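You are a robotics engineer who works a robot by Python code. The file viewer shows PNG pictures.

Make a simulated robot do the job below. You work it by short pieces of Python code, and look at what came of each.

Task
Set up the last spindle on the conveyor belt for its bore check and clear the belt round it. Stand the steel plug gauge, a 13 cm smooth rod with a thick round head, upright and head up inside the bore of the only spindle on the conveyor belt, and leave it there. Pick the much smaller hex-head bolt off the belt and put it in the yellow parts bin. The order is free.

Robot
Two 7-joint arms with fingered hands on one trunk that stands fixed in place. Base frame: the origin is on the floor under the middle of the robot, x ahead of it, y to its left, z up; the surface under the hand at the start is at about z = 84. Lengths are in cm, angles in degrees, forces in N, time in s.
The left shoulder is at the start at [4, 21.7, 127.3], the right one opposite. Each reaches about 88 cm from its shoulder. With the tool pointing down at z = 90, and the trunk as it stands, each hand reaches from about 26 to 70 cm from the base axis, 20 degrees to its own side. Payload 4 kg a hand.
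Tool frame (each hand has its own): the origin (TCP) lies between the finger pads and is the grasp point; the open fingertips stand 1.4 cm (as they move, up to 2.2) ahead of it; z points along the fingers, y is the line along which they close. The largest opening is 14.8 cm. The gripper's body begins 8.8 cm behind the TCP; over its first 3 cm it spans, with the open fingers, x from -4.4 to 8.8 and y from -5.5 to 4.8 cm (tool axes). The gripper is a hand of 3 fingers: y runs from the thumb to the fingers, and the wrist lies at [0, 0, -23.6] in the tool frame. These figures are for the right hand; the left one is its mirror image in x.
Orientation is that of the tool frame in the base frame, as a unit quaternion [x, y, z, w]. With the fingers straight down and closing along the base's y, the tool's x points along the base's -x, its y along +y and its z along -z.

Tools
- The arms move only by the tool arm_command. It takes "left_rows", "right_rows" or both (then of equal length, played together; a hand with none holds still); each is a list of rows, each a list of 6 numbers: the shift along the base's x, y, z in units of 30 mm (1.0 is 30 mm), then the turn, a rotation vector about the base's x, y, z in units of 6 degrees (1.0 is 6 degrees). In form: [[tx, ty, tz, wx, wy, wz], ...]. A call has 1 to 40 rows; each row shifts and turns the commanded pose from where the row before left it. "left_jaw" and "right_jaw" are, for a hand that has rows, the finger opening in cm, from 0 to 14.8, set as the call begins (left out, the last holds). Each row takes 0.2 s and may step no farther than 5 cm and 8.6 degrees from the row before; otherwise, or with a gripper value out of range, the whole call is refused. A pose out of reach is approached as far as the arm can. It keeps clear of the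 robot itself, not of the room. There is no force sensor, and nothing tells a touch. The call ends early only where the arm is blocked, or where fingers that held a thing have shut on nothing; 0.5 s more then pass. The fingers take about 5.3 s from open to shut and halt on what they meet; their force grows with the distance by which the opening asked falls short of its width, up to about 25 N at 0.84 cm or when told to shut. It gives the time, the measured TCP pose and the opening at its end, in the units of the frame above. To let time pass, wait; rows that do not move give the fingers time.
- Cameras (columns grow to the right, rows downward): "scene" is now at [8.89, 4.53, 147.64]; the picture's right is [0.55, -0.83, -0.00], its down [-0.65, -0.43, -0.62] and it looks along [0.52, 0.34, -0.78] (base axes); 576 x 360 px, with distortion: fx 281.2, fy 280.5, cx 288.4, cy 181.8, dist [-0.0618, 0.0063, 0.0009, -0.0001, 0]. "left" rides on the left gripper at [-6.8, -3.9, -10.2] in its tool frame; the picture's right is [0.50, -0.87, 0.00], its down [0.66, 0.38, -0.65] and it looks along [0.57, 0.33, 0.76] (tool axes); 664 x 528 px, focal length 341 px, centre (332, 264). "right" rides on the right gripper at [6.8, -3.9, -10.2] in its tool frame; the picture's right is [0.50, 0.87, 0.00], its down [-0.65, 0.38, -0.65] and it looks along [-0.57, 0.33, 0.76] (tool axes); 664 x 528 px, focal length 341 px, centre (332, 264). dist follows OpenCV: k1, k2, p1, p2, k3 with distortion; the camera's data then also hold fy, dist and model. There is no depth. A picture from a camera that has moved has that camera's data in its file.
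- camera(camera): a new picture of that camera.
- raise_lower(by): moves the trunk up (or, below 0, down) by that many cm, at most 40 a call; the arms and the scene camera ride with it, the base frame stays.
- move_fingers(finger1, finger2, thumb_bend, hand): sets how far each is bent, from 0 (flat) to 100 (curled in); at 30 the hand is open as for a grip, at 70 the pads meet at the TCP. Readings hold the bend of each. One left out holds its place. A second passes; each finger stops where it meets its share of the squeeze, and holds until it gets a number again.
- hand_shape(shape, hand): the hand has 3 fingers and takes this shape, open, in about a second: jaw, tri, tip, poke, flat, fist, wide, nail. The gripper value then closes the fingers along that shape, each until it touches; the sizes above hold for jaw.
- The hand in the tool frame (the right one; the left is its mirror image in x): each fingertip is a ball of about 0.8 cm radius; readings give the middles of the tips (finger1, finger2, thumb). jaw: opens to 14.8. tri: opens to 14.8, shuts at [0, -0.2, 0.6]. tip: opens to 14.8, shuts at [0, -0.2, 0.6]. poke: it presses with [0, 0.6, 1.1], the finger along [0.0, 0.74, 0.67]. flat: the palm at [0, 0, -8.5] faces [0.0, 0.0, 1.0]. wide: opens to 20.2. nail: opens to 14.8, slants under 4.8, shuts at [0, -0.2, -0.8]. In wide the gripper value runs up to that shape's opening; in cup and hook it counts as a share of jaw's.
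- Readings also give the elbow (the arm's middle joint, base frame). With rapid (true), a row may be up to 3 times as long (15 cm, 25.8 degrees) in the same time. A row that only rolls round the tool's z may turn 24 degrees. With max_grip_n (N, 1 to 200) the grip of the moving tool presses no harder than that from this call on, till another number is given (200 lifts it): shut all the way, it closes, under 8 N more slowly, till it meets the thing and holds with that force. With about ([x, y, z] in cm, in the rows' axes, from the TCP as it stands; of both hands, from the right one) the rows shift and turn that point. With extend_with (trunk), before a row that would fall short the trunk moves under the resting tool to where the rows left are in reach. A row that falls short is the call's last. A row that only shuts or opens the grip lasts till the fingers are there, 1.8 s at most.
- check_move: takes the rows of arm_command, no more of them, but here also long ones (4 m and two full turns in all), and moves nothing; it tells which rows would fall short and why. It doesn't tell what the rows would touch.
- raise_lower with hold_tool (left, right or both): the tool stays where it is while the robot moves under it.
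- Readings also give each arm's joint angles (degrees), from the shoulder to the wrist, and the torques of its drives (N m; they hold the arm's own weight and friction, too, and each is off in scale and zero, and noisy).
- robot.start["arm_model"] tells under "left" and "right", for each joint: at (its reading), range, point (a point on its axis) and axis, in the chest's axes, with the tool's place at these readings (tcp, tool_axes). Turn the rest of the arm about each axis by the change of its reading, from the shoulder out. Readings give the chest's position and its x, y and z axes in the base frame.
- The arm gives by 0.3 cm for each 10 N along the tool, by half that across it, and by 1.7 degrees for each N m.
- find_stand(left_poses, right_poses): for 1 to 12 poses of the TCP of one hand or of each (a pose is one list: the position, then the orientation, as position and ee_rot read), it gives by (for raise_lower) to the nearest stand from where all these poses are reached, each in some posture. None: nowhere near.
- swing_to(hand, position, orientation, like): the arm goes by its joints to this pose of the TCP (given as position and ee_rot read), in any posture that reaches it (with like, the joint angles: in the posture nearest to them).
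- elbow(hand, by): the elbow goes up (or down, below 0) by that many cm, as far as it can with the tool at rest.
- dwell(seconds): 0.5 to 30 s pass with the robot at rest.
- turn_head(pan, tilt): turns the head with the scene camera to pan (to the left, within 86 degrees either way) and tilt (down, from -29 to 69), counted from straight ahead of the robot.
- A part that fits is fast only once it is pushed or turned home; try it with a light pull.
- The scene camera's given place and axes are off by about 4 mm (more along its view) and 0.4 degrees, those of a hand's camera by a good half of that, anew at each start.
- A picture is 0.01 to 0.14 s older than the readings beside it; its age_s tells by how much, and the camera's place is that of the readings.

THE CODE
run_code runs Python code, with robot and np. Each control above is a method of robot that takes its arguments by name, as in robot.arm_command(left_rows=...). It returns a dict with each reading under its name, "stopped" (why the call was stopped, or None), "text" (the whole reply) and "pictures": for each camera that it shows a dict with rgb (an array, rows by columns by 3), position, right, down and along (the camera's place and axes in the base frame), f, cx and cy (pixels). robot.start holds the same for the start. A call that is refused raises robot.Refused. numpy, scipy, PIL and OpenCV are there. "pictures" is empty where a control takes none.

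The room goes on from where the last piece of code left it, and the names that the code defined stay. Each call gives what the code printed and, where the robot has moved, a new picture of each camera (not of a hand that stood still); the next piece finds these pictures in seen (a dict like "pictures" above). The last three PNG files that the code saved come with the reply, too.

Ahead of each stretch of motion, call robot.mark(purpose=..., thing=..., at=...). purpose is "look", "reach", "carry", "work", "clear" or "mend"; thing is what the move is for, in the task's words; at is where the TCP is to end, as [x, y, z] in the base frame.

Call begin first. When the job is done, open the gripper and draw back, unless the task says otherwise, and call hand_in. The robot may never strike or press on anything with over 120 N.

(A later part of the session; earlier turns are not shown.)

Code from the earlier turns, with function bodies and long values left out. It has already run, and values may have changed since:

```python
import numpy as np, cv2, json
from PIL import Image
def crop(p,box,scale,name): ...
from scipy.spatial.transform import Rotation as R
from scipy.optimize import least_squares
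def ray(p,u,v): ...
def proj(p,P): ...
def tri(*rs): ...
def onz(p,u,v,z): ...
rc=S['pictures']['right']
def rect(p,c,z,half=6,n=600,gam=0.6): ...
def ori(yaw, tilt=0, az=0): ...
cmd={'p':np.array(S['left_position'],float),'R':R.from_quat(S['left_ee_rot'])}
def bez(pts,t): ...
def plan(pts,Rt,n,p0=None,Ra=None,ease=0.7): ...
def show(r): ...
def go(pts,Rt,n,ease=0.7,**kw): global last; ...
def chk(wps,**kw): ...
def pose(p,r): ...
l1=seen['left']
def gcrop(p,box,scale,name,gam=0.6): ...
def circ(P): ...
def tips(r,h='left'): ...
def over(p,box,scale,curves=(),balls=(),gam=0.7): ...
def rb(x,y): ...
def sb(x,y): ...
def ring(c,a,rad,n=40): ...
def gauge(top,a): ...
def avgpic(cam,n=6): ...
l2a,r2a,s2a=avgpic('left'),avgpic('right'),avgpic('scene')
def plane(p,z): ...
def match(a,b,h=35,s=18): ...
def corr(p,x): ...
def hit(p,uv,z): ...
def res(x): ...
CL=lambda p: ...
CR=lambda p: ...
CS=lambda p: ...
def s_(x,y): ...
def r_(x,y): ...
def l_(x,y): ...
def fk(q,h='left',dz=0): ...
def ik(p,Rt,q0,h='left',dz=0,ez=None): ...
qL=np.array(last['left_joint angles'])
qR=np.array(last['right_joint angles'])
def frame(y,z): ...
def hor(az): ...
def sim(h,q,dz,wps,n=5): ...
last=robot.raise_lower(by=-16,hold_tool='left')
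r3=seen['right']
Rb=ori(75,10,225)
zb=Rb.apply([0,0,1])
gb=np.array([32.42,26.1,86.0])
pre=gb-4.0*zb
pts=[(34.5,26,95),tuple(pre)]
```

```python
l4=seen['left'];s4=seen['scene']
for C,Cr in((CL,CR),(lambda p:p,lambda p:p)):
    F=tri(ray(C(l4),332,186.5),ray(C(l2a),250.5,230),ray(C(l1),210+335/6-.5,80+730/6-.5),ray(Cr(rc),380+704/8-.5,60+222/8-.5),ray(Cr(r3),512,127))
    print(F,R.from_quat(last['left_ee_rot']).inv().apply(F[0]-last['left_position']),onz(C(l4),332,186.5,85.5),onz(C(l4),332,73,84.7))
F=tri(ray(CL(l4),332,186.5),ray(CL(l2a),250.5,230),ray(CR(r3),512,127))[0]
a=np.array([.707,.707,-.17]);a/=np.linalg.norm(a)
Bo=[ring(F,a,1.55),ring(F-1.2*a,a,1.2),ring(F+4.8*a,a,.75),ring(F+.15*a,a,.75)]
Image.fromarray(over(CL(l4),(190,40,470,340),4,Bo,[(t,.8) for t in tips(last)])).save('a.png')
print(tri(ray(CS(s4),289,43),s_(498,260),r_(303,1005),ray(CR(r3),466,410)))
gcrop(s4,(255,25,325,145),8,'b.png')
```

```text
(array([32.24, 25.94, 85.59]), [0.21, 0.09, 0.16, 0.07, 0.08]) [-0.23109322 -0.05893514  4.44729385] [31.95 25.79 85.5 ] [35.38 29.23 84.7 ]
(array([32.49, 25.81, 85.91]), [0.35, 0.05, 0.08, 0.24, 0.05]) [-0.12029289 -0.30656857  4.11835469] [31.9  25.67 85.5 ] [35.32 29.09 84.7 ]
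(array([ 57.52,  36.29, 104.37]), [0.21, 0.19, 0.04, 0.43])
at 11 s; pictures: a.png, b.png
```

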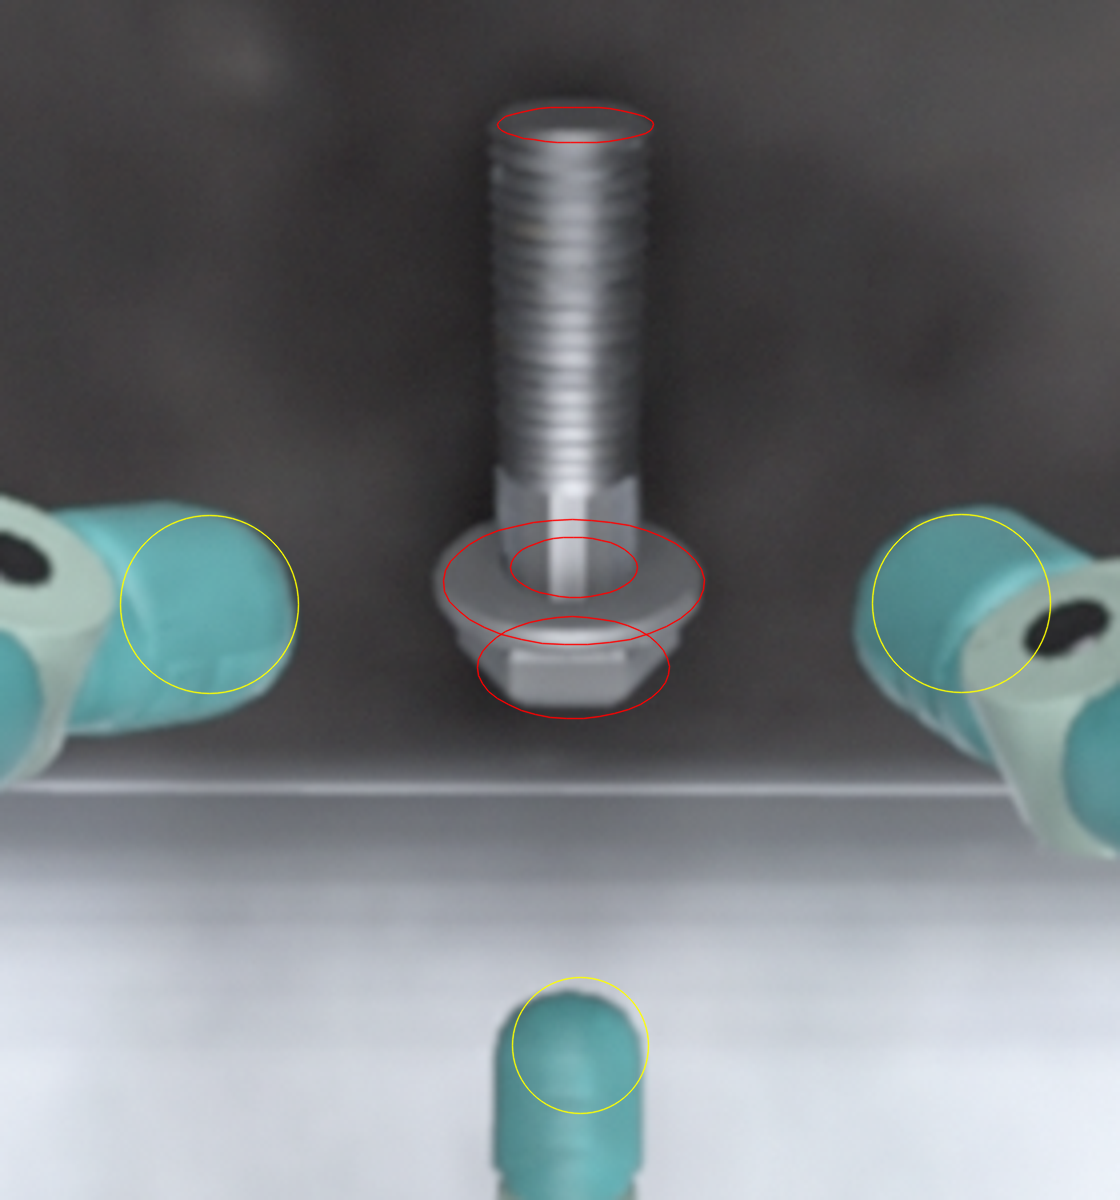

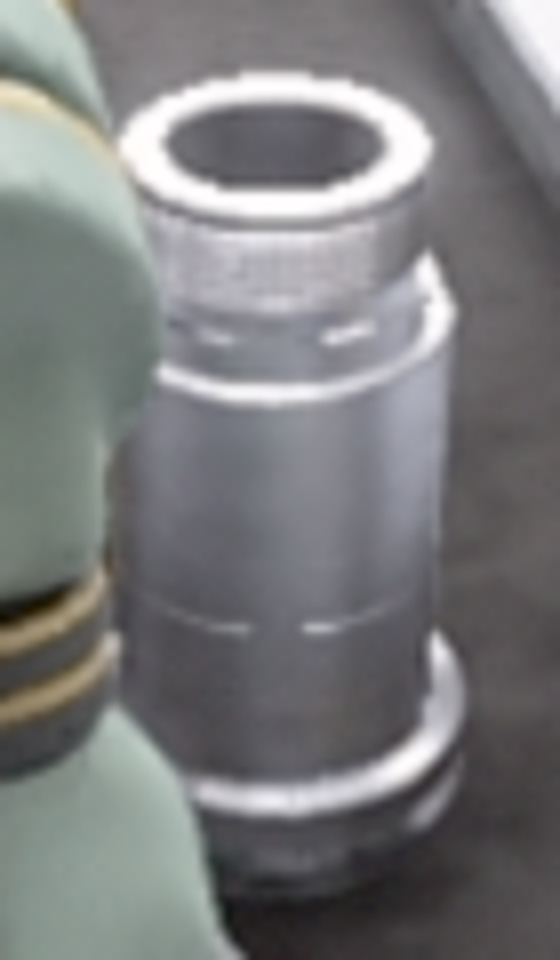

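```python
tg=cmd['p']+4.0*zb+np.array([.22,.22,0])
r=go([tuple(tg)],None,6)
l5=robot.camera(camera='left')['pictures']['left'];Image.fromarray(l5['rgb']).save('a.png')
if r['stopped'] is None and np.linalg.norm(np.array(r['left_position'])-[32.4,26.05,86.05])<0.5:
    last=robot.arm_command(left_rows=[[0]*6],left_jaw=0,max_grip_n=12);show(last)
```

```text
stopped None
t 13.4
left_position [32.35, 26.04, 86.0]
left_ee_rot [-0.607, 0.79, -0.012, -0.087]
left_width 6.32
left_bend [54.0, 54.0, 53.0]
left_fingertips [[-3.35, 1.96, 0.53], [3.31, 1.92, 0.54], [0.0, -3.88, 0.56]]
left_joint angles [-50.5, 127.2, 33.3, 134.0, -94.8, 63.5, 30.9]
left_joint torques [11.41, 5.87, 4.8, -0.57, 0.05, -0.1, 0.04]
left_elbow [23.62, 49.79, 124.32]
chest position [0.43, 0.2, 111.19]
stopped None
t 15.6
left_position [32.45, 26.04, 86.08]
left_ee_rot [-0.606, 0.79, -0.012, -0.088]
left_width 1.55
left_bend [66.0, 65.0, 65.0]
left_fingertips [[-1.28, 0.67, 0.55], [1.5, 0.77, 0.62], [0.03, -1.64, 0.61]]
left_joint angles [-50.6, 127.1, 33.2, 134.0, -94.9, 63.5, 30.8]
left_joint torques [11.79, 5.93, 4.83, -0.52, 0.1, -0.05, 0.09]
left_elbow [23.33, 49.64, 124.33]
chest position [0.44, 0.21, 111.19]
at 16 s; pictures: scene, left, a.png
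```

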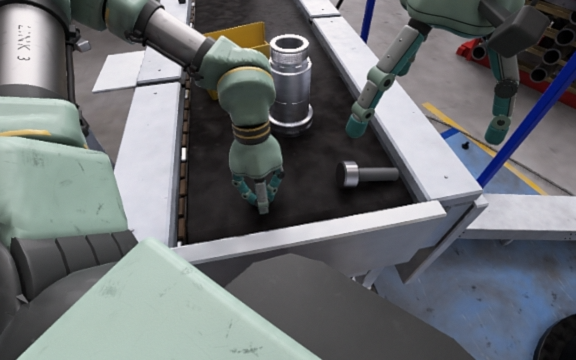

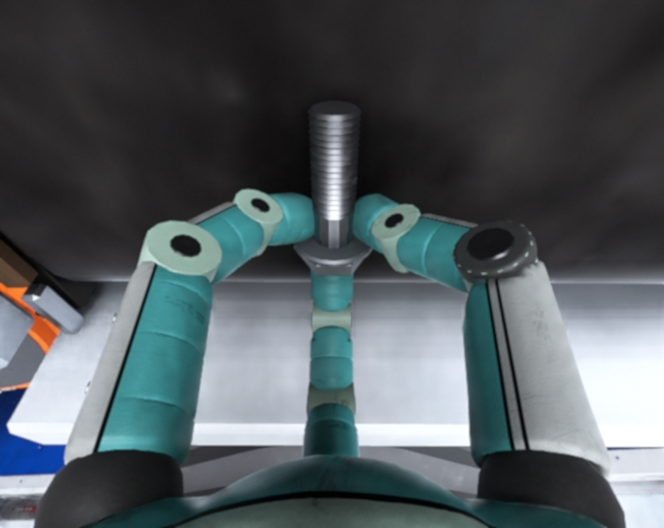

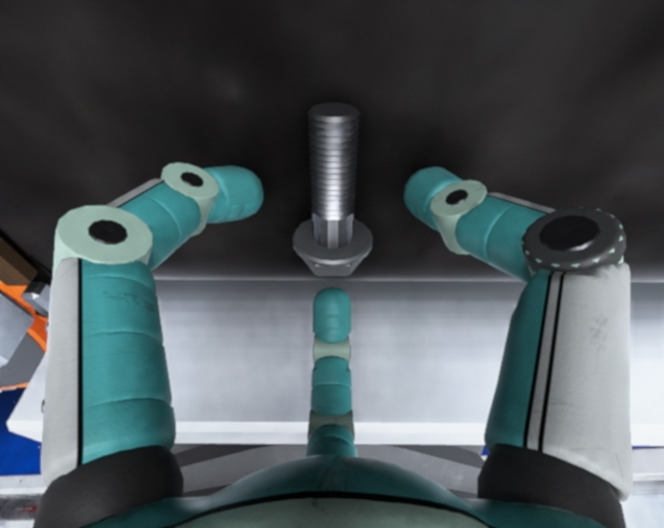

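```python
Rl=ori(55,12,35);pl=(53.5,43,113)
pts=[(32.7,26.5,103),(36,35,117),pl]
Rbin=ori(48,28,35);pb=(65.5,61,94)
rows=plan(pts,Rl,20,ease=.85)
c=robot.check_move(left_rows=rows+plan([(59,54,112),(63,59.5,104),pb],Rbin,14,pl,Rl));print(c['text'])
robot.mark(purpose="carry",thing="hex-head bolt",at=list(pb))
if 'every row' in robot.check_move(left_rows=rows)['text']:
    r=go(pts,Rl,20,ease=.85)
```

```text
every row is in reach
left fingertips at the last pose, as now bent (base frame): [[65.7, 62.3, 94.1], [64.1, 60.4, 92.8], [66.7, 59.8, 93.7]]
stopped None
t 20.3
left_position [53.44, 42.77, 113.11]
left_ee_rot [-0.461, 0.881, 0.013, 0.103]
left_width 1.68
left_bend [66.0, 65.0, 65.0]
left_fingertips [[-1.28, 0.67, 0.55], [1.42, 0.73, 0.58], [0.01, -1.58, 0.52]]
left_joint angles [-31.6, 139.5, 31.7, 76.6, -87.5, 98.3, -50.4]
left_joint torques [14.91, 8.28, 4.84, -3.68, -0.24, -0.28, 0.06]
left_elbow [21.22, 44.05, 134.47]
chest position [0.39, 0.24, 111.26]
at 20 s; pictures: scene, left
```

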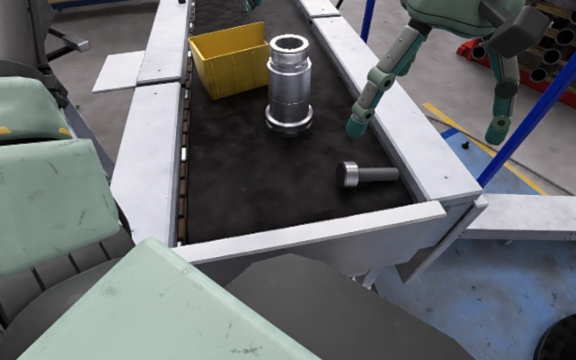

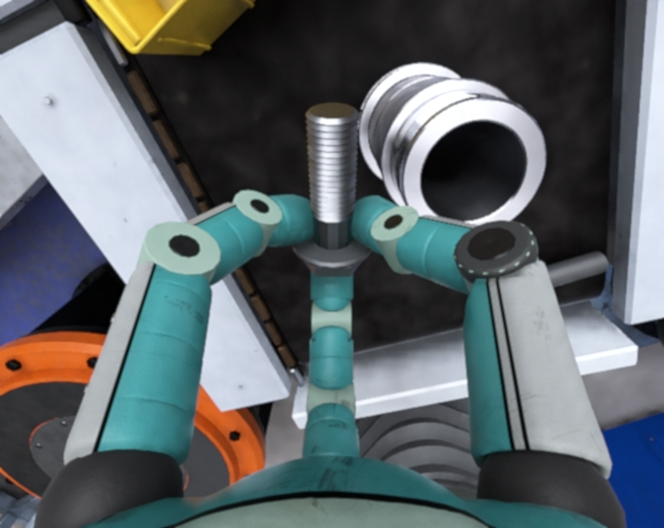

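```python
l6=avgpic('left',8);s6=avgpic('scene');r6=avgpic('right')
gcrop(l6,(350,50,560,240),5,'a.png',0.45)
gcrop(r6,(390,250,530,450),5,'b.png',0.7)
Image.fromarray(r6['rgb']).save('c.png')
```

```text
at 20 s; pictures: a.png, b.png, c.png
```

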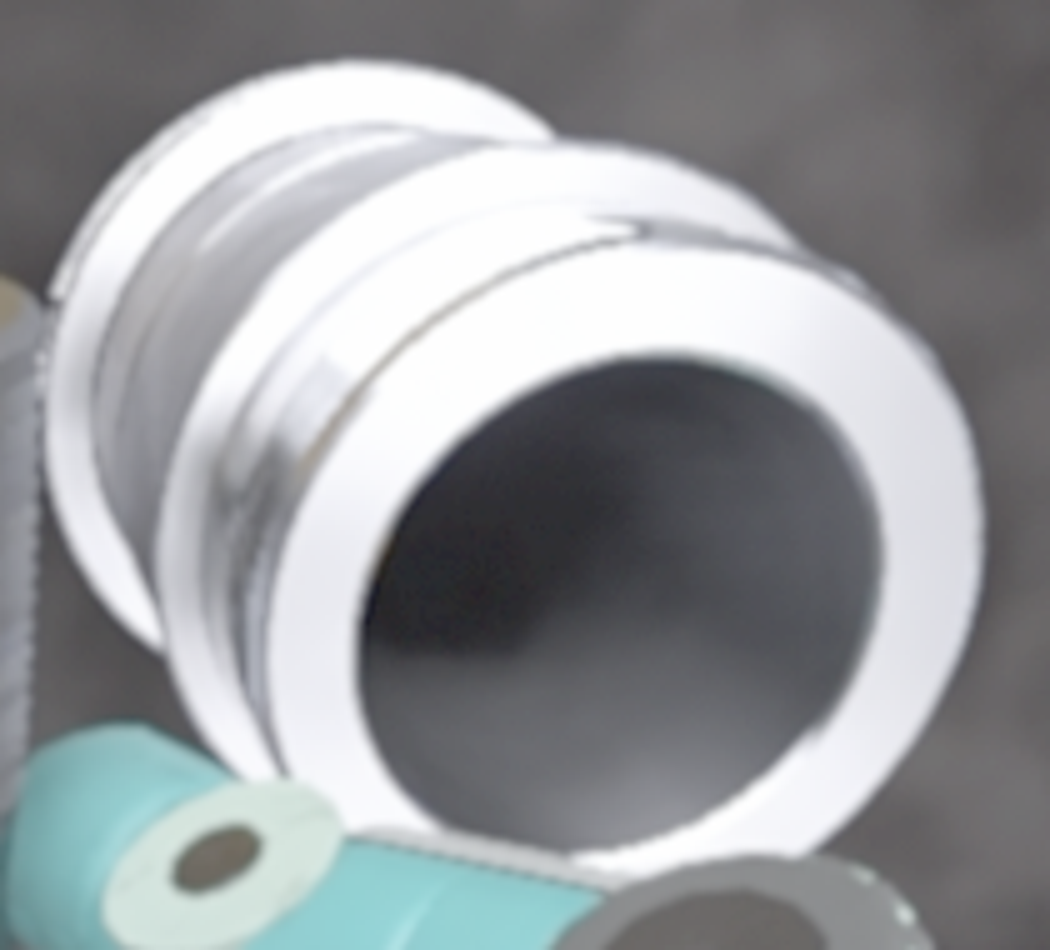

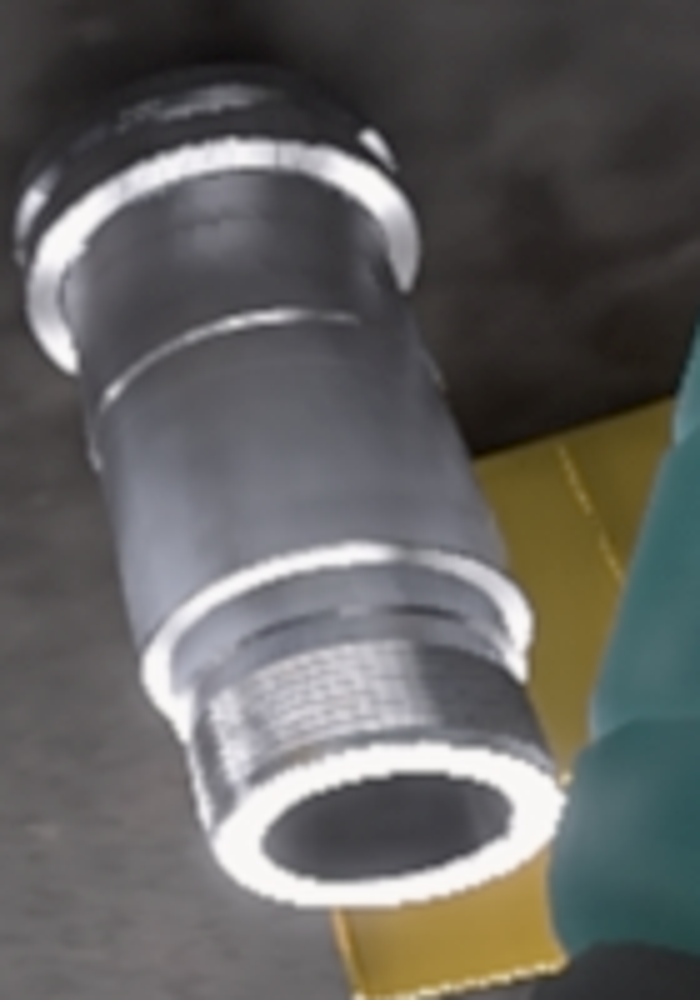

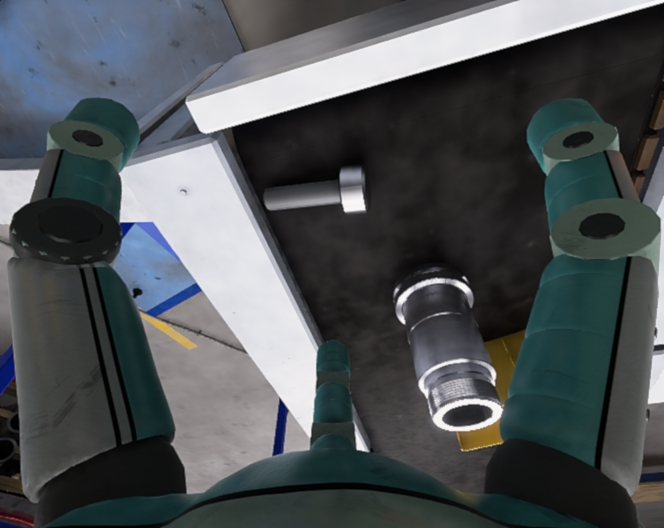

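```python
inn=[(660,352),(560,372),(470,428),(395,530),(358,650),(375,760),(430,825),(700,830),(800,748),(865,650),(886,550),(858,445),(780,375)]
out=[(670,247),(520,280),(400,365),(305,490),(270,650),(285,760),(850,810),(950,670),(986,530),(960,400),(870,305),(780,260)]
for z in (104,104.5,105):
    print(z,circ([onz(CL(l6),350+x/5-.5,50+y/5-.5,z) for x,y in inn]),circ([onz(CL(l6),350+x/5-.5,50+y/5-.5,z) for x,y in out]),onz(CR(r6),390+388/5-.5,250+826/5-.5,z),onz(CS(s4),255+276/8-.5,25+144/8-.5,z),onz(CR(rc),360+303/4-.5,60+1005/4-.5,z))
c,d,_=circ([onz(CL(l6),350+x/5-.5,50+y/5-.5,104.5) for x,y in inn])
Image.fromarray(over(CL(l6),(350,50,560,240),5,[ring([*c,104.5-k],[0,0,1],d/2) for k in (0,4,8,12,16,20)],gam=.4)).save('a.png')
g=np.clip(l6['rgb'].astype(float)*7,0,255).astype(np.uint8)
Image.fromarray(g).crop((410,110,540,230)).resize((1040,960),Image.BICUBIC).save('b.png')
```

```text
104 (array([57.3 , 35.58]), np.float64(6.14), np.float64(0.056)) (array([57.31, 35.58]), np.float64(8.28), np.float64(0.038)) [ 58.06  37.3  104.  ] [ 58.82  37.09 104.  ] [ 57.84  36.64 104.  ]
104.5 (array([57.33, 35.8 ]), np.float64(5.99), np.float64(0.053)) (array([57.35, 35.79]), np.float64(8.09), np.float64(0.036)) [ 57.37  36.41 104.5 ] [ 57.91  36.5  104.5 ] [ 57.47  36.16 104.5 ]
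105 (array([57.36, 36.02]), np.float64(5.85), np.float64(0.051)) (array([57.38, 36.01]), np.float64(7.89), np.float64(0.037)) [ 56.69  35.53 105.  ] [ 57.   35.9 105. ] [ 57.09  35.69 105.  ]
at 20 s; pictures: a.png, b.png
```

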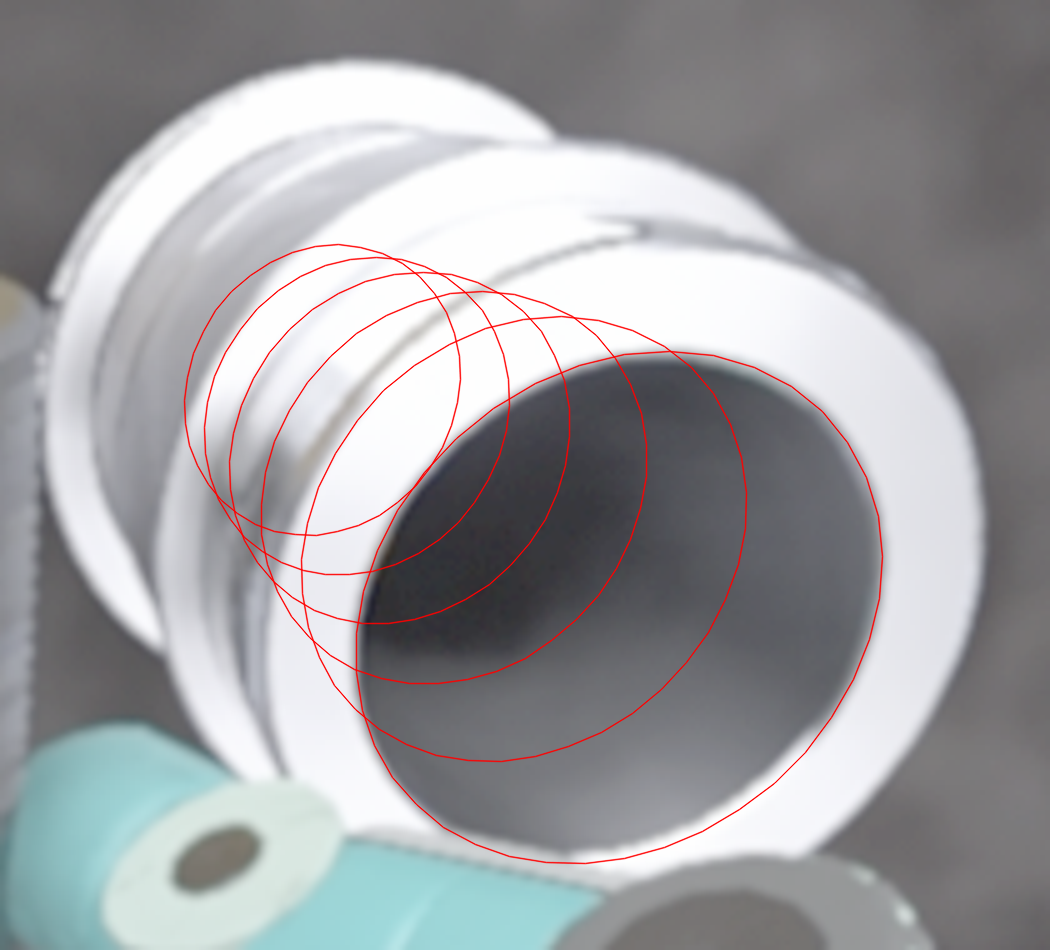

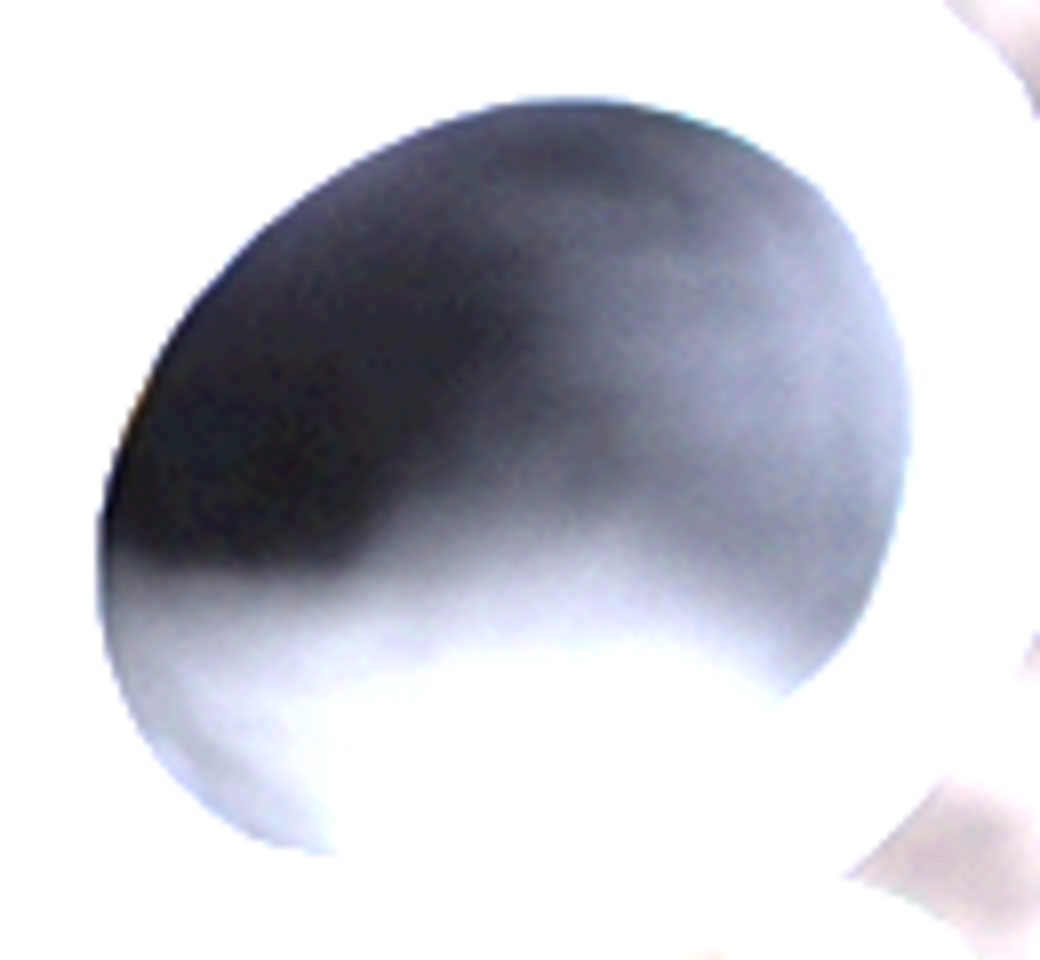

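```python
Rbin=ori(48,31,33);pb=(65.3,62.8,92.3)
pts=[(58.5,53,113),(63.3,61.3,106),pb]
t=robot.check_move(left_rows=plan(pts,Rbin,16,ease=.9))['text'];print(t)
sim('left',np.array(last['left_joint angles']),-16,[('bin',pb,Rbin)])
robot.mark(purpose="carry",thing="hex-head bolt",at=list(pb))
if 'every row' in t: r=go(pts,Rbin,16,ease=.9)
```

```text
every row is in reach
left fingertips at the last pose, as now bent (base frame): [[65.6, 64.1, 92.5], [64.0, 62.3, 91.1], [66.4, 61.6, 92.2]]
left -16 bin [-66. 136.  21.  47. -64.  47. -64.] err 0.16 elbow [ 30.  46. 120.]
stopped None
t 24.9
left_position [65.25, 62.57, 92.24]
left_ee_rot [-0.392, 0.88, 0.042, 0.265]
left_width 1.67
left_bend [66.0, 65.0, 65.0]
left_fingertips [[-1.34, 0.85, 0.61], [1.46, 0.92, 0.68], [0.01, -1.58, 0.52]]
left_joint angles [-64.7, 133.0, 28.2, 50.7, -76.2, 49.6, -59.3]
left_joint torques [18.64, 5.23, 3.3, -4.21, -0.22, -0.6, 0.1]
left_elbow [28.41, 47.06, 120.09]
chest position [0.54, 0.22, 111.11]
at 25 s; pictures: scene, left
```

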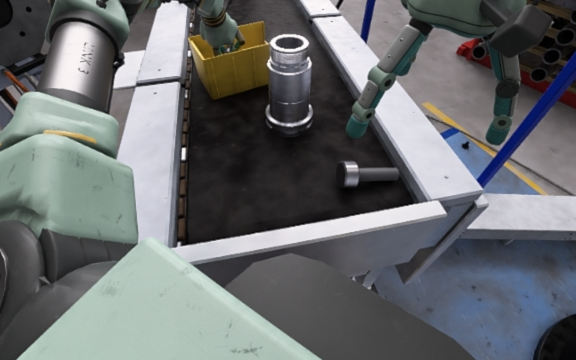

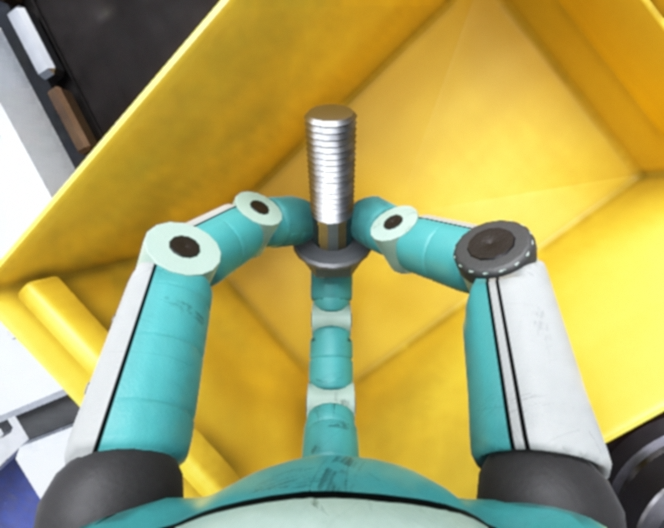

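```python
robot.mark(purpose="clear",thing="hex-head bolt",at=list(pb))
last=robot.arm_command(left_rows=[[0]*6],left_jaw=4.8);show(last)
gcrop(r6,(250,150,385,230),9,'a.png',0.6)
```

```text
stopped None
t 26.3
left_position [65.24, 62.54, 92.26]
left_ee_rot [-0.392, 0.88, 0.042, 0.265]
left_width 4.79
left_bend [57.0, 57.0, 57.0]
left_fingertips [[-2.86, 1.54, 0.53], [2.82, 1.58, 0.6], [0.03, -3.11, 0.67]]
left_joint angles [-64.7, 133.0, 28.2, 50.8, -76.2, 49.6, -59.3]
left_joint torques [17.61, 5.62, 3.29, -3.92, -0.08, -0.36, -0.04]
left_elbow [28.41, 47.06, 120.09]
chest position [0.52, 0.2, 111.11]
at 26 s; pictures: scene, left, a.png
```

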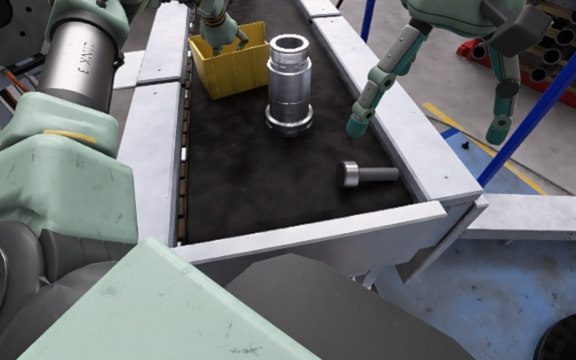

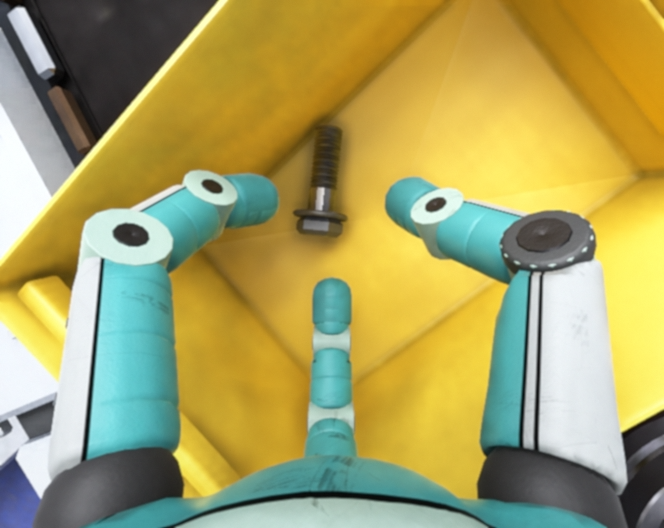

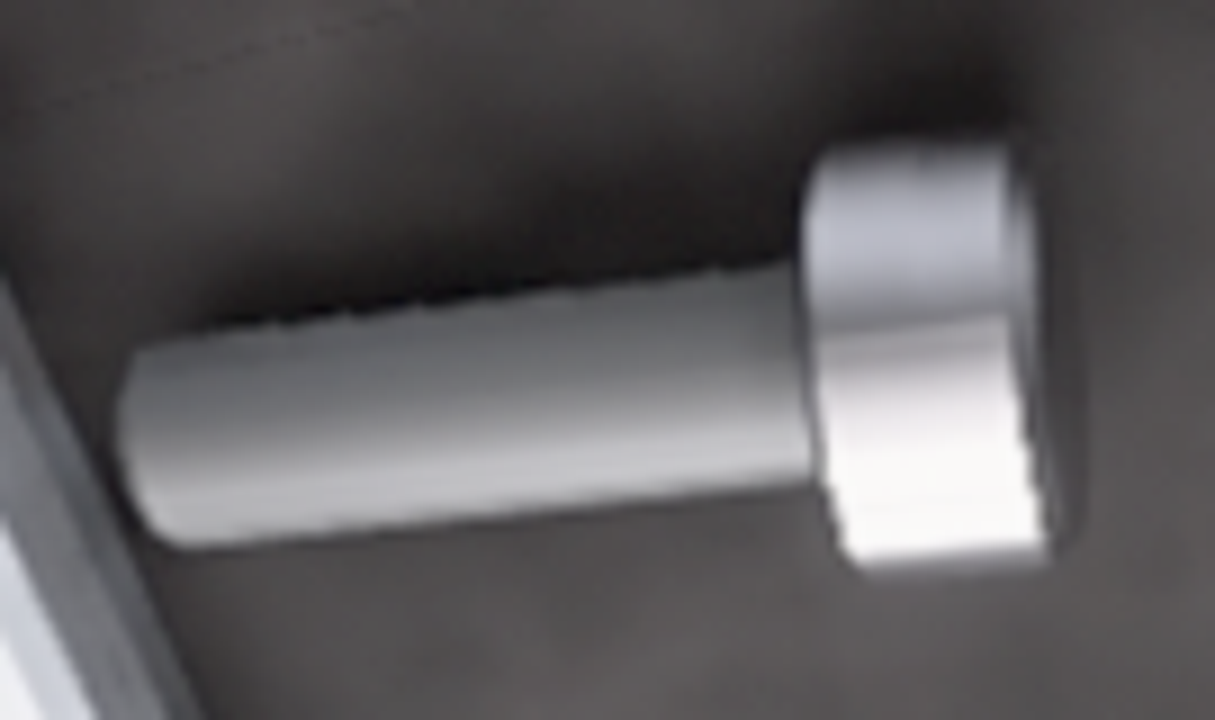

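```python
def px(box,s,pts):return np.array(pts,float)/s-.5+np.array(box)
def pdist(C,U):
    A=C[:-1];D=C[1:]-A
    t=np.clip(((U[:,None]-A)*D).sum(2)/(D*D).sum(1),0,1)
    return np.linalg.norm(U[:,None]-A-t[...,None]*D,axis=2).min(1)
def sil(p,U,c,a,rad):
    o=[]
    for u in U:
        O,d=ray(p,*u);n=np.cross(d,a);n/=np.linalg.norm(n);o.append((abs((c-O)@n)-rad)*p['f']/np.linalg.norm(c-O))
    return np.array(o)
def axis(az,el):az,el=np.radians([az,el]);return np.array([np.cos(az)*np.cos(el),np.sin(az)*np.cos(el),np.sin(el)])
OL={k:px((420,0),5,v) for k,v in dict(top=[(160,180),(215,215),(280,300),(325,400),(345,520),(338,620)],ch=[(250,160),(290,215),(330,290),(365,380),(390,500),(392,600)],bot=[(530,20),(570,75),(610,150),(640,250),(652,350),(645,460),(620,525)],hs=[(200,98),(300,40),(420,643),(580,560)],rs=[(600,45),(660,8),(700,325),(1000,165),(1200,55)]).items()}
OR={k:px((250,150),9,v) for k,v in dict(top=[(1035,230),(1042,330),(1055,450),(1085,400)],ch=[(1006,200),(1008,310),(1022,430),(1040,520)],bot=[(805,220),(812,330),(822,440),(838,520)],hs=[(860,146),(980,142),(900,571),(1020,568)],rs=[(180,340),(450,303),(760,266),(220,548),(500,517),(790,485)],tip=[(120,400),(125,460),(150,520)]).items()}
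def gres(p,O,c,a,d):
    r1,Rh,ch,H,rr,L=d;o=[]
    for k,s,rad in(('top',0,r1),('ch',ch,Rh),('bot',H,Rh),('tip',L,rr)):
        if k in O:o.append(pdist(proj(p,ring(c+s*a,a,rad,90)),O[k]))
    if 'hs' in O:o.append(sil(p,O['hs'],c,a,Rh))
    if 'rs' in O:o.append(sil(p,O['rs'],c,a,rr))
    return np.concatenate(o)
def f(x):
    a=axis(*x[3:5]);d=x[5:11]
    return np.r_[gres(CR(r6),OR,x[:3],a,d),gres(CL(l2a),OL,x[:3]+x[11:14],a,d),x[11:14]/.2]
s=least_squares(f,[45.7,15.8,87.2,-47,-8,2.55,2.88,.3,2.7,1.42,13,0,0,0]);print(s.x.round(2),np.sqrt(np.mean(s.fun**2)))
GX_=s.x;gc=s.x[:3];ga=axis(*s.x[3:5]);GD=s.x[5:11]
print('lowest',gc[2]+GD[3]*ga[2]-GD[1]*.99,gc[2]+GD[5]*ga[2]-GD[4]*.99)
def gauge(c,a,d=None):
    r1,Rh,ch,H,rr,L=GD if d is None else d;a=np.array(a)/np.linalg.norm(a);c=np.array(c)
    return [ring(c,a,r1),ring(c+ch*a,a,Rh),ring(c+H*a,a,Rh),ring(c+L*a,a,rr)]
Image.fromarray(over(CL(l2a),(420,0,664,160),5,gauge(gc+s.x[11:14],ga),gam=.5)).save('a.png')
Image.fromarray(over(CR(r6),(250,150,385,230),9,gauge(gc,ga),gam=.5)).save('b.png')
```

```text
[ 4.559e+01  1.585e+01  8.730e+01 -4.850e+01 -8.100e+00  2.430e+00
  2.850e+00  2.500e-01  2.650e+00  1.420e+00  1.259e+01  9.000e-02
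 -8.000e-02 -1.000e-02] 0.5307091922400566
lowest 84.1072664252573 84.12116274842231
at 26 s; pictures: a.png, b.png
```

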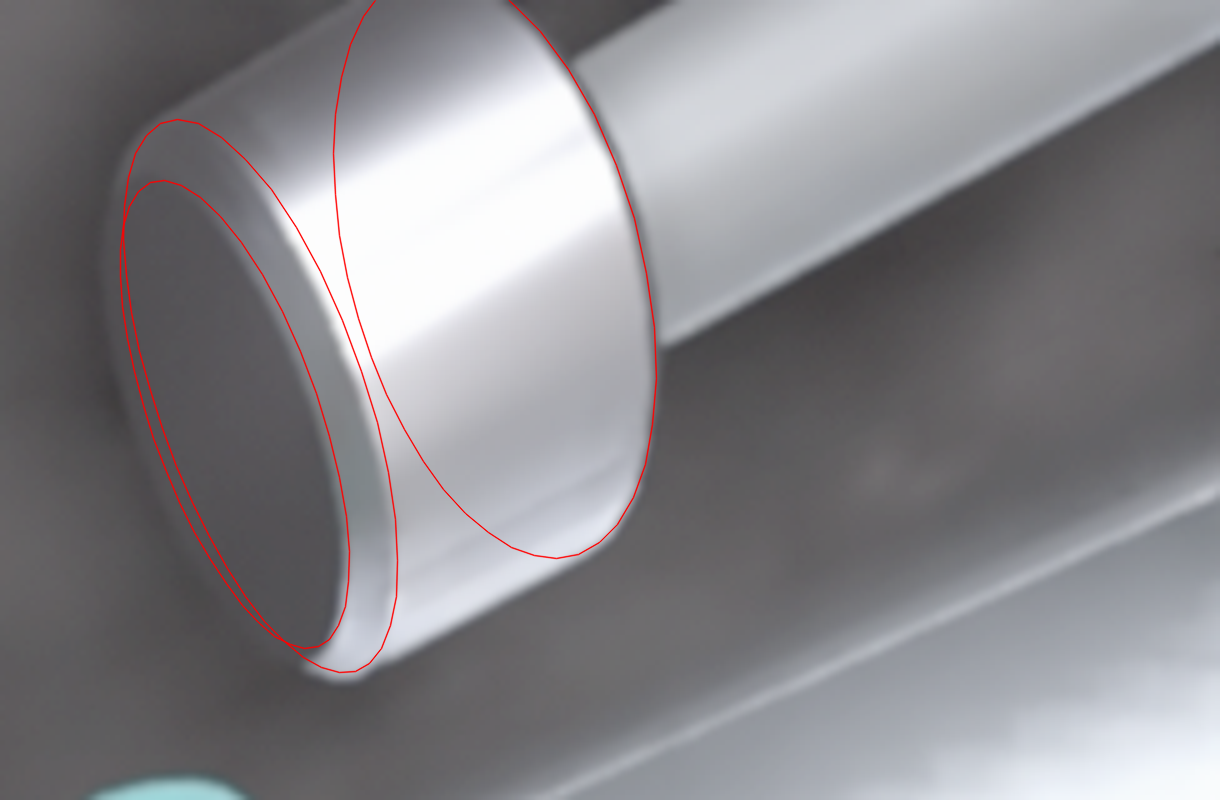

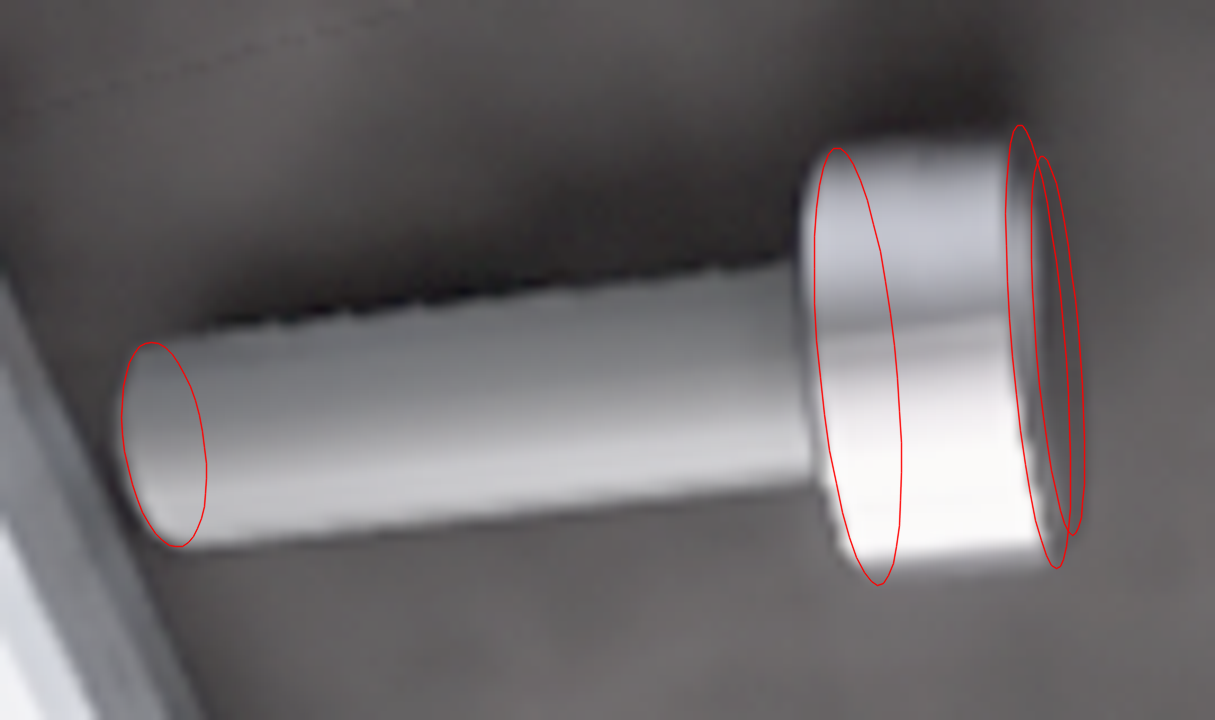

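```python
cmdR={'p':np.array(last['right_position'],float),'R':R.from_quat(last['right_ee_rot'])}
def showR(r):
    for k in ['stopped','t','right_position','right_ee_rot','right_width','right_bend','right_fingertips','right_joint angles','right_joint torques','right_elbow','chest position']:
        print(k,r.get(k))
def planR(pts,Rt,n,ease=.8):return plan(pts,Rt,n,cmdR['p'],cmdR['R'],ease)
def goR(pts,Rt,n,ease=.8,**kw):
    global last
    last=robot.arm_command(right_rows=planR(pts,Rt,n,ease),**kw)
    cmdR['p']=np.array(pts[-1],float)
    if Rt is not None:cmdR['R']=Rt
    showR(last);return last
Rg=ori(101.5,8,131.5);zg=Rg.apply([0,0,1]);print(zg@ga,Rg.apply([-.866,.5,0])@ga)
gg=gc+2.45*ga-.45*zg;preg=gg-6.0*zg;print(gg,preg)
def horG(az):return hor(az)*R.from_euler('z',120,degrees=True)
print(horG(78).apply([-.866,.5,0]))
ptsR=[(45,11.5,107),tuple(gg-13*zg),tuple(preg)]
pw=(54,52,116);Rw=ori(48,10,33);ptsL=[(62,60.7,104),(58,56.5,114),pw]
rowsR=planR(ptsR,Rg,18);rowsL=plan(ptsL,Rw,18,ease=.8)
print(robot.check_move(left_rows=rowsL,right_rows=rowsR)['text'])
for az in (60,70,78):
    rr=planR([preg],Rg,6,0)+plan([gg],Rg,2,preg,Rg)+plan([gg+[0,0,10]],Rg,3,gg,Rg)+plan([(48,20,120),(57.2,35.4,118)],horG(az),16,gg+[0,0,10],Rg)+plan([(57.2,35.4,108)],horG(az),4,(57.2,35.4,118),horG(az))
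    print(az,robot.check_move(right_rows=rr)['text'])
    sim('right',np.array(last['right_joint angles']),-16,[('pick',gg,Rg),('lift',gg+[0,0,10],Rg),('over',(57.2,35.4,118),horG(az)),('in',(57.2,35.4,108),horG(az))])
```

```text
0.0017310084315237597 -0.9999765015178892
[47.23865459 13.98712796 87.39935566] [47.79196791 13.36172102 93.34096408]
[-1.24243254e-05  2.64087189e-06  9.99978000e-01]
every row is in reach
left fingertips at the last pose, as now bent (base frame): [[54.5, 54.9, 115.9], [50.8, 50.8, 115.0], [56.2, 49.7, 115.7]]
right fingertips at the last pose, as now bent (base frame): [[44.9, 5.5, 92.2], [42.2, 19.4, 94.0], [55.5, 14.9, 92.2]]
60 every row is in reach
right fingertips at the last pose, as now bent (base frame): [[51.1, 39.4, 104.0], [57.3, 35.8, 116.3], [63.4, 32.3, 104.0]]
right -16 pick [  92.   -6.  -95.   71. -110.   98.   34.] err 0.02 elbow [ 40. -15. 112.]
right -16 lift [ 102.   -7.  -91.   68. -105.  107.   29.] err 0.0 elbow [ 39. -14. 119.]
right -16 over [  69.  -23.  -43.   73. -162.   48.  119.] err 0.02 elbow [ 36.  -5. 102.]
right -16 in [  57.  -21.  -47.   74. -163.   38.  117.] err 0.0 elbow [33. -6. 95.]
70 every row is in reach
right fingertips at the last pose, as now bent (base frame): [[50.5, 38.3, 104.0], [57.2, 35.8, 116.3], [63.9, 33.4, 104.0]]
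right -16 pick [  92.   -6.  -95.   71. -110.   98.   34.] err 0.02 elbow [ 40. -15. 112.]
right -16 lift [ 102.   -7.  -91.   68. -105.  107.   29.] err 0.0 elbow [ 39. -14. 119.]
right -16 over [  73.  -19.  -45.   66. -134.   41.  102.] err 0.02 elbow [ 37.  -7. 104.]
right -16 in [  62.  -18.  -49.   67. -131.   34.   95.] err 0.0 elbow [35. -8. 97.]
78 every row is in reach
right fingertips at the last pose, as now bent (base frame): [[50.2, 37.3, 104.0], [57.1, 35.8, 116.3], [64.1, 34.4, 104.0]]
right -16 pick [  92.   -6.  -95.   71. -110.   98.   34.] err 0.02 elbow [ 40. -15. 112.]
right -16 lift [ 102.   -7.  -91.   68. -105.  107.   29.] err 0.0 elbow [ 39. -14. 119.]
right -16 over [  77.  -18.  -46.   58. -108.   41.   81.] err 0.01 elbow [ 38.  -8. 106.]
right -16 in [  65.  -18.  -47.   59. -105.   37.   70.] err 0.0 elbow [36. -8. 99.]
at 26 s; pictures: scene
```

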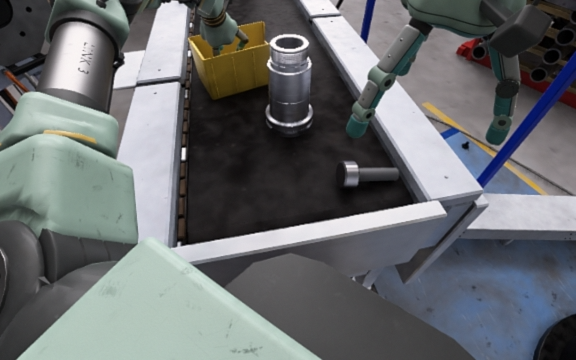

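```python
robot.mark(purpose="mend",thing="steel plug gauge",at=[float(v) for v in gg])
last=robot.arm_command(left_rows=rowsL,right_rows=rowsR,right_jaw=9.0)
cmd.update(p=np.array(pw,float),R=Rw);cmdR.update(p=preg.copy(),R=Rg)
show(last);showR(last)
```

```text
stopped None
t 30.7
left_position [53.79, 51.74, 116.12]
left_ee_rot [-0.404, 0.911, 0.013, 0.085]
left_width 4.82
left_bend [57.0, 57.0, 57.0]
left_fingertips [[-2.86, 1.54, 0.53], [2.82, 1.58, 0.6], [0.03, -3.11, 0.67]]
left_joint angles [-34.7, 142.0, 22.2, 51.9, -81.9, 107.3, -85.0]
left_joint torques [14.72, 9.27, 3.21, -4.09, 0.02, -0.05, -0.06]
left_elbow [23.17, 43.33, 133.85]
chest position [0.56, 0.17, 111.14]
stopped None
t 30.7
right_position [47.69, 13.36, 93.17]
right_ee_rot [0.771, -0.632, -0.071, -0.011]
right_width 9.04
right_bend [46.0, 46.0, 46.0]
right_fingertips [[4.56, 2.73, 0.63], [-4.47, 2.69, 0.62], [0.07, -5.32, 0.61]]
right_joint angles [98.6, -4.6, -92.3, 71.6, -106.3, 102.5, 32.4]
right_joint torques [16.94, -0.05, 6.21, -0.74, 0.1, -0.09, 0.01]
right_elbow [39.86, -15.48, 116.47]
chest position [0.56, 0.17, 111.14]
at 31 s; pictures: scene, right, left
```

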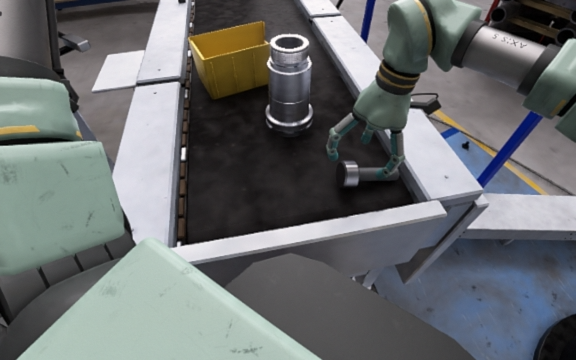

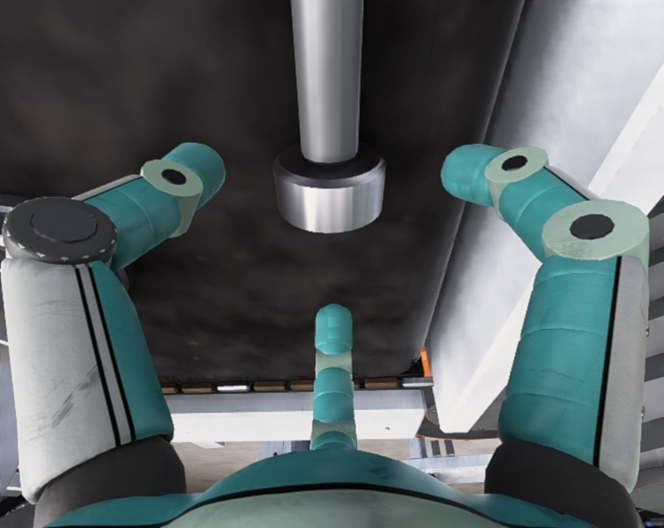

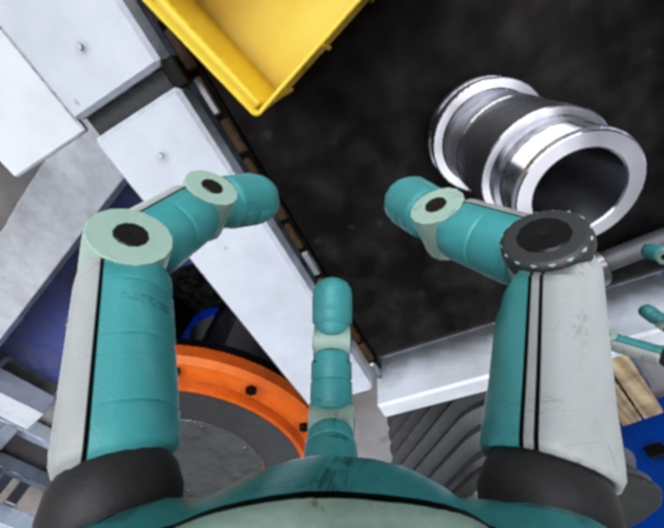

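```python
r7=avgpic('right',4);l7=avgpic('left',4)
Image.fromarray(over(CR(r7),(170,100,500,350),4,gauge(gc,ga)+[ring(gc+2.95*ga,ga,1.42),ring(gc+2.95*ga,ga,2.55)],[(t,.8) for t in tips(last,'right')],gam=.6)).save('a.png')
O7=dict(ch=np.array([(280,213),(300,227),(329,233),(360,227),(378,214)],float),bot=np.array([(279,177),(300,186),(329,189),(360,186),(379,176)],float),hs=np.array([(274,180),(276,202),(385,180),(382.5,202)]),rs=np.array([(291,5),(296,80),(300,145),(362.5,5),(360,80),(358,145)]))
s=least_squares(lambda x:np.r_[gres(CR(r7),O7,x[:3],axis(*x[3:5]),GD),(x[2]-87.3)/.1,(x[4]+8.1)/.3],[*gc,-48.5,-8.1]);print(s.x.round(2),np.std(s.fun))
gc7=s.x[:3];ga7=axis(*s.x[3:5])
Image.fromarray(over(CL(l7),(480,90,664,250),6,[ring([57.35,35.95,104.7],[0,0,1],2.96),ring([57.35,35.95,104.7],[0,0,1],4.0)])).save('b.png')
```

```text
[ 45.78  15.35  87.24 -48.1   -8.04] 0.6109884983576942
at 31 s; pictures: a.png, b.png
```

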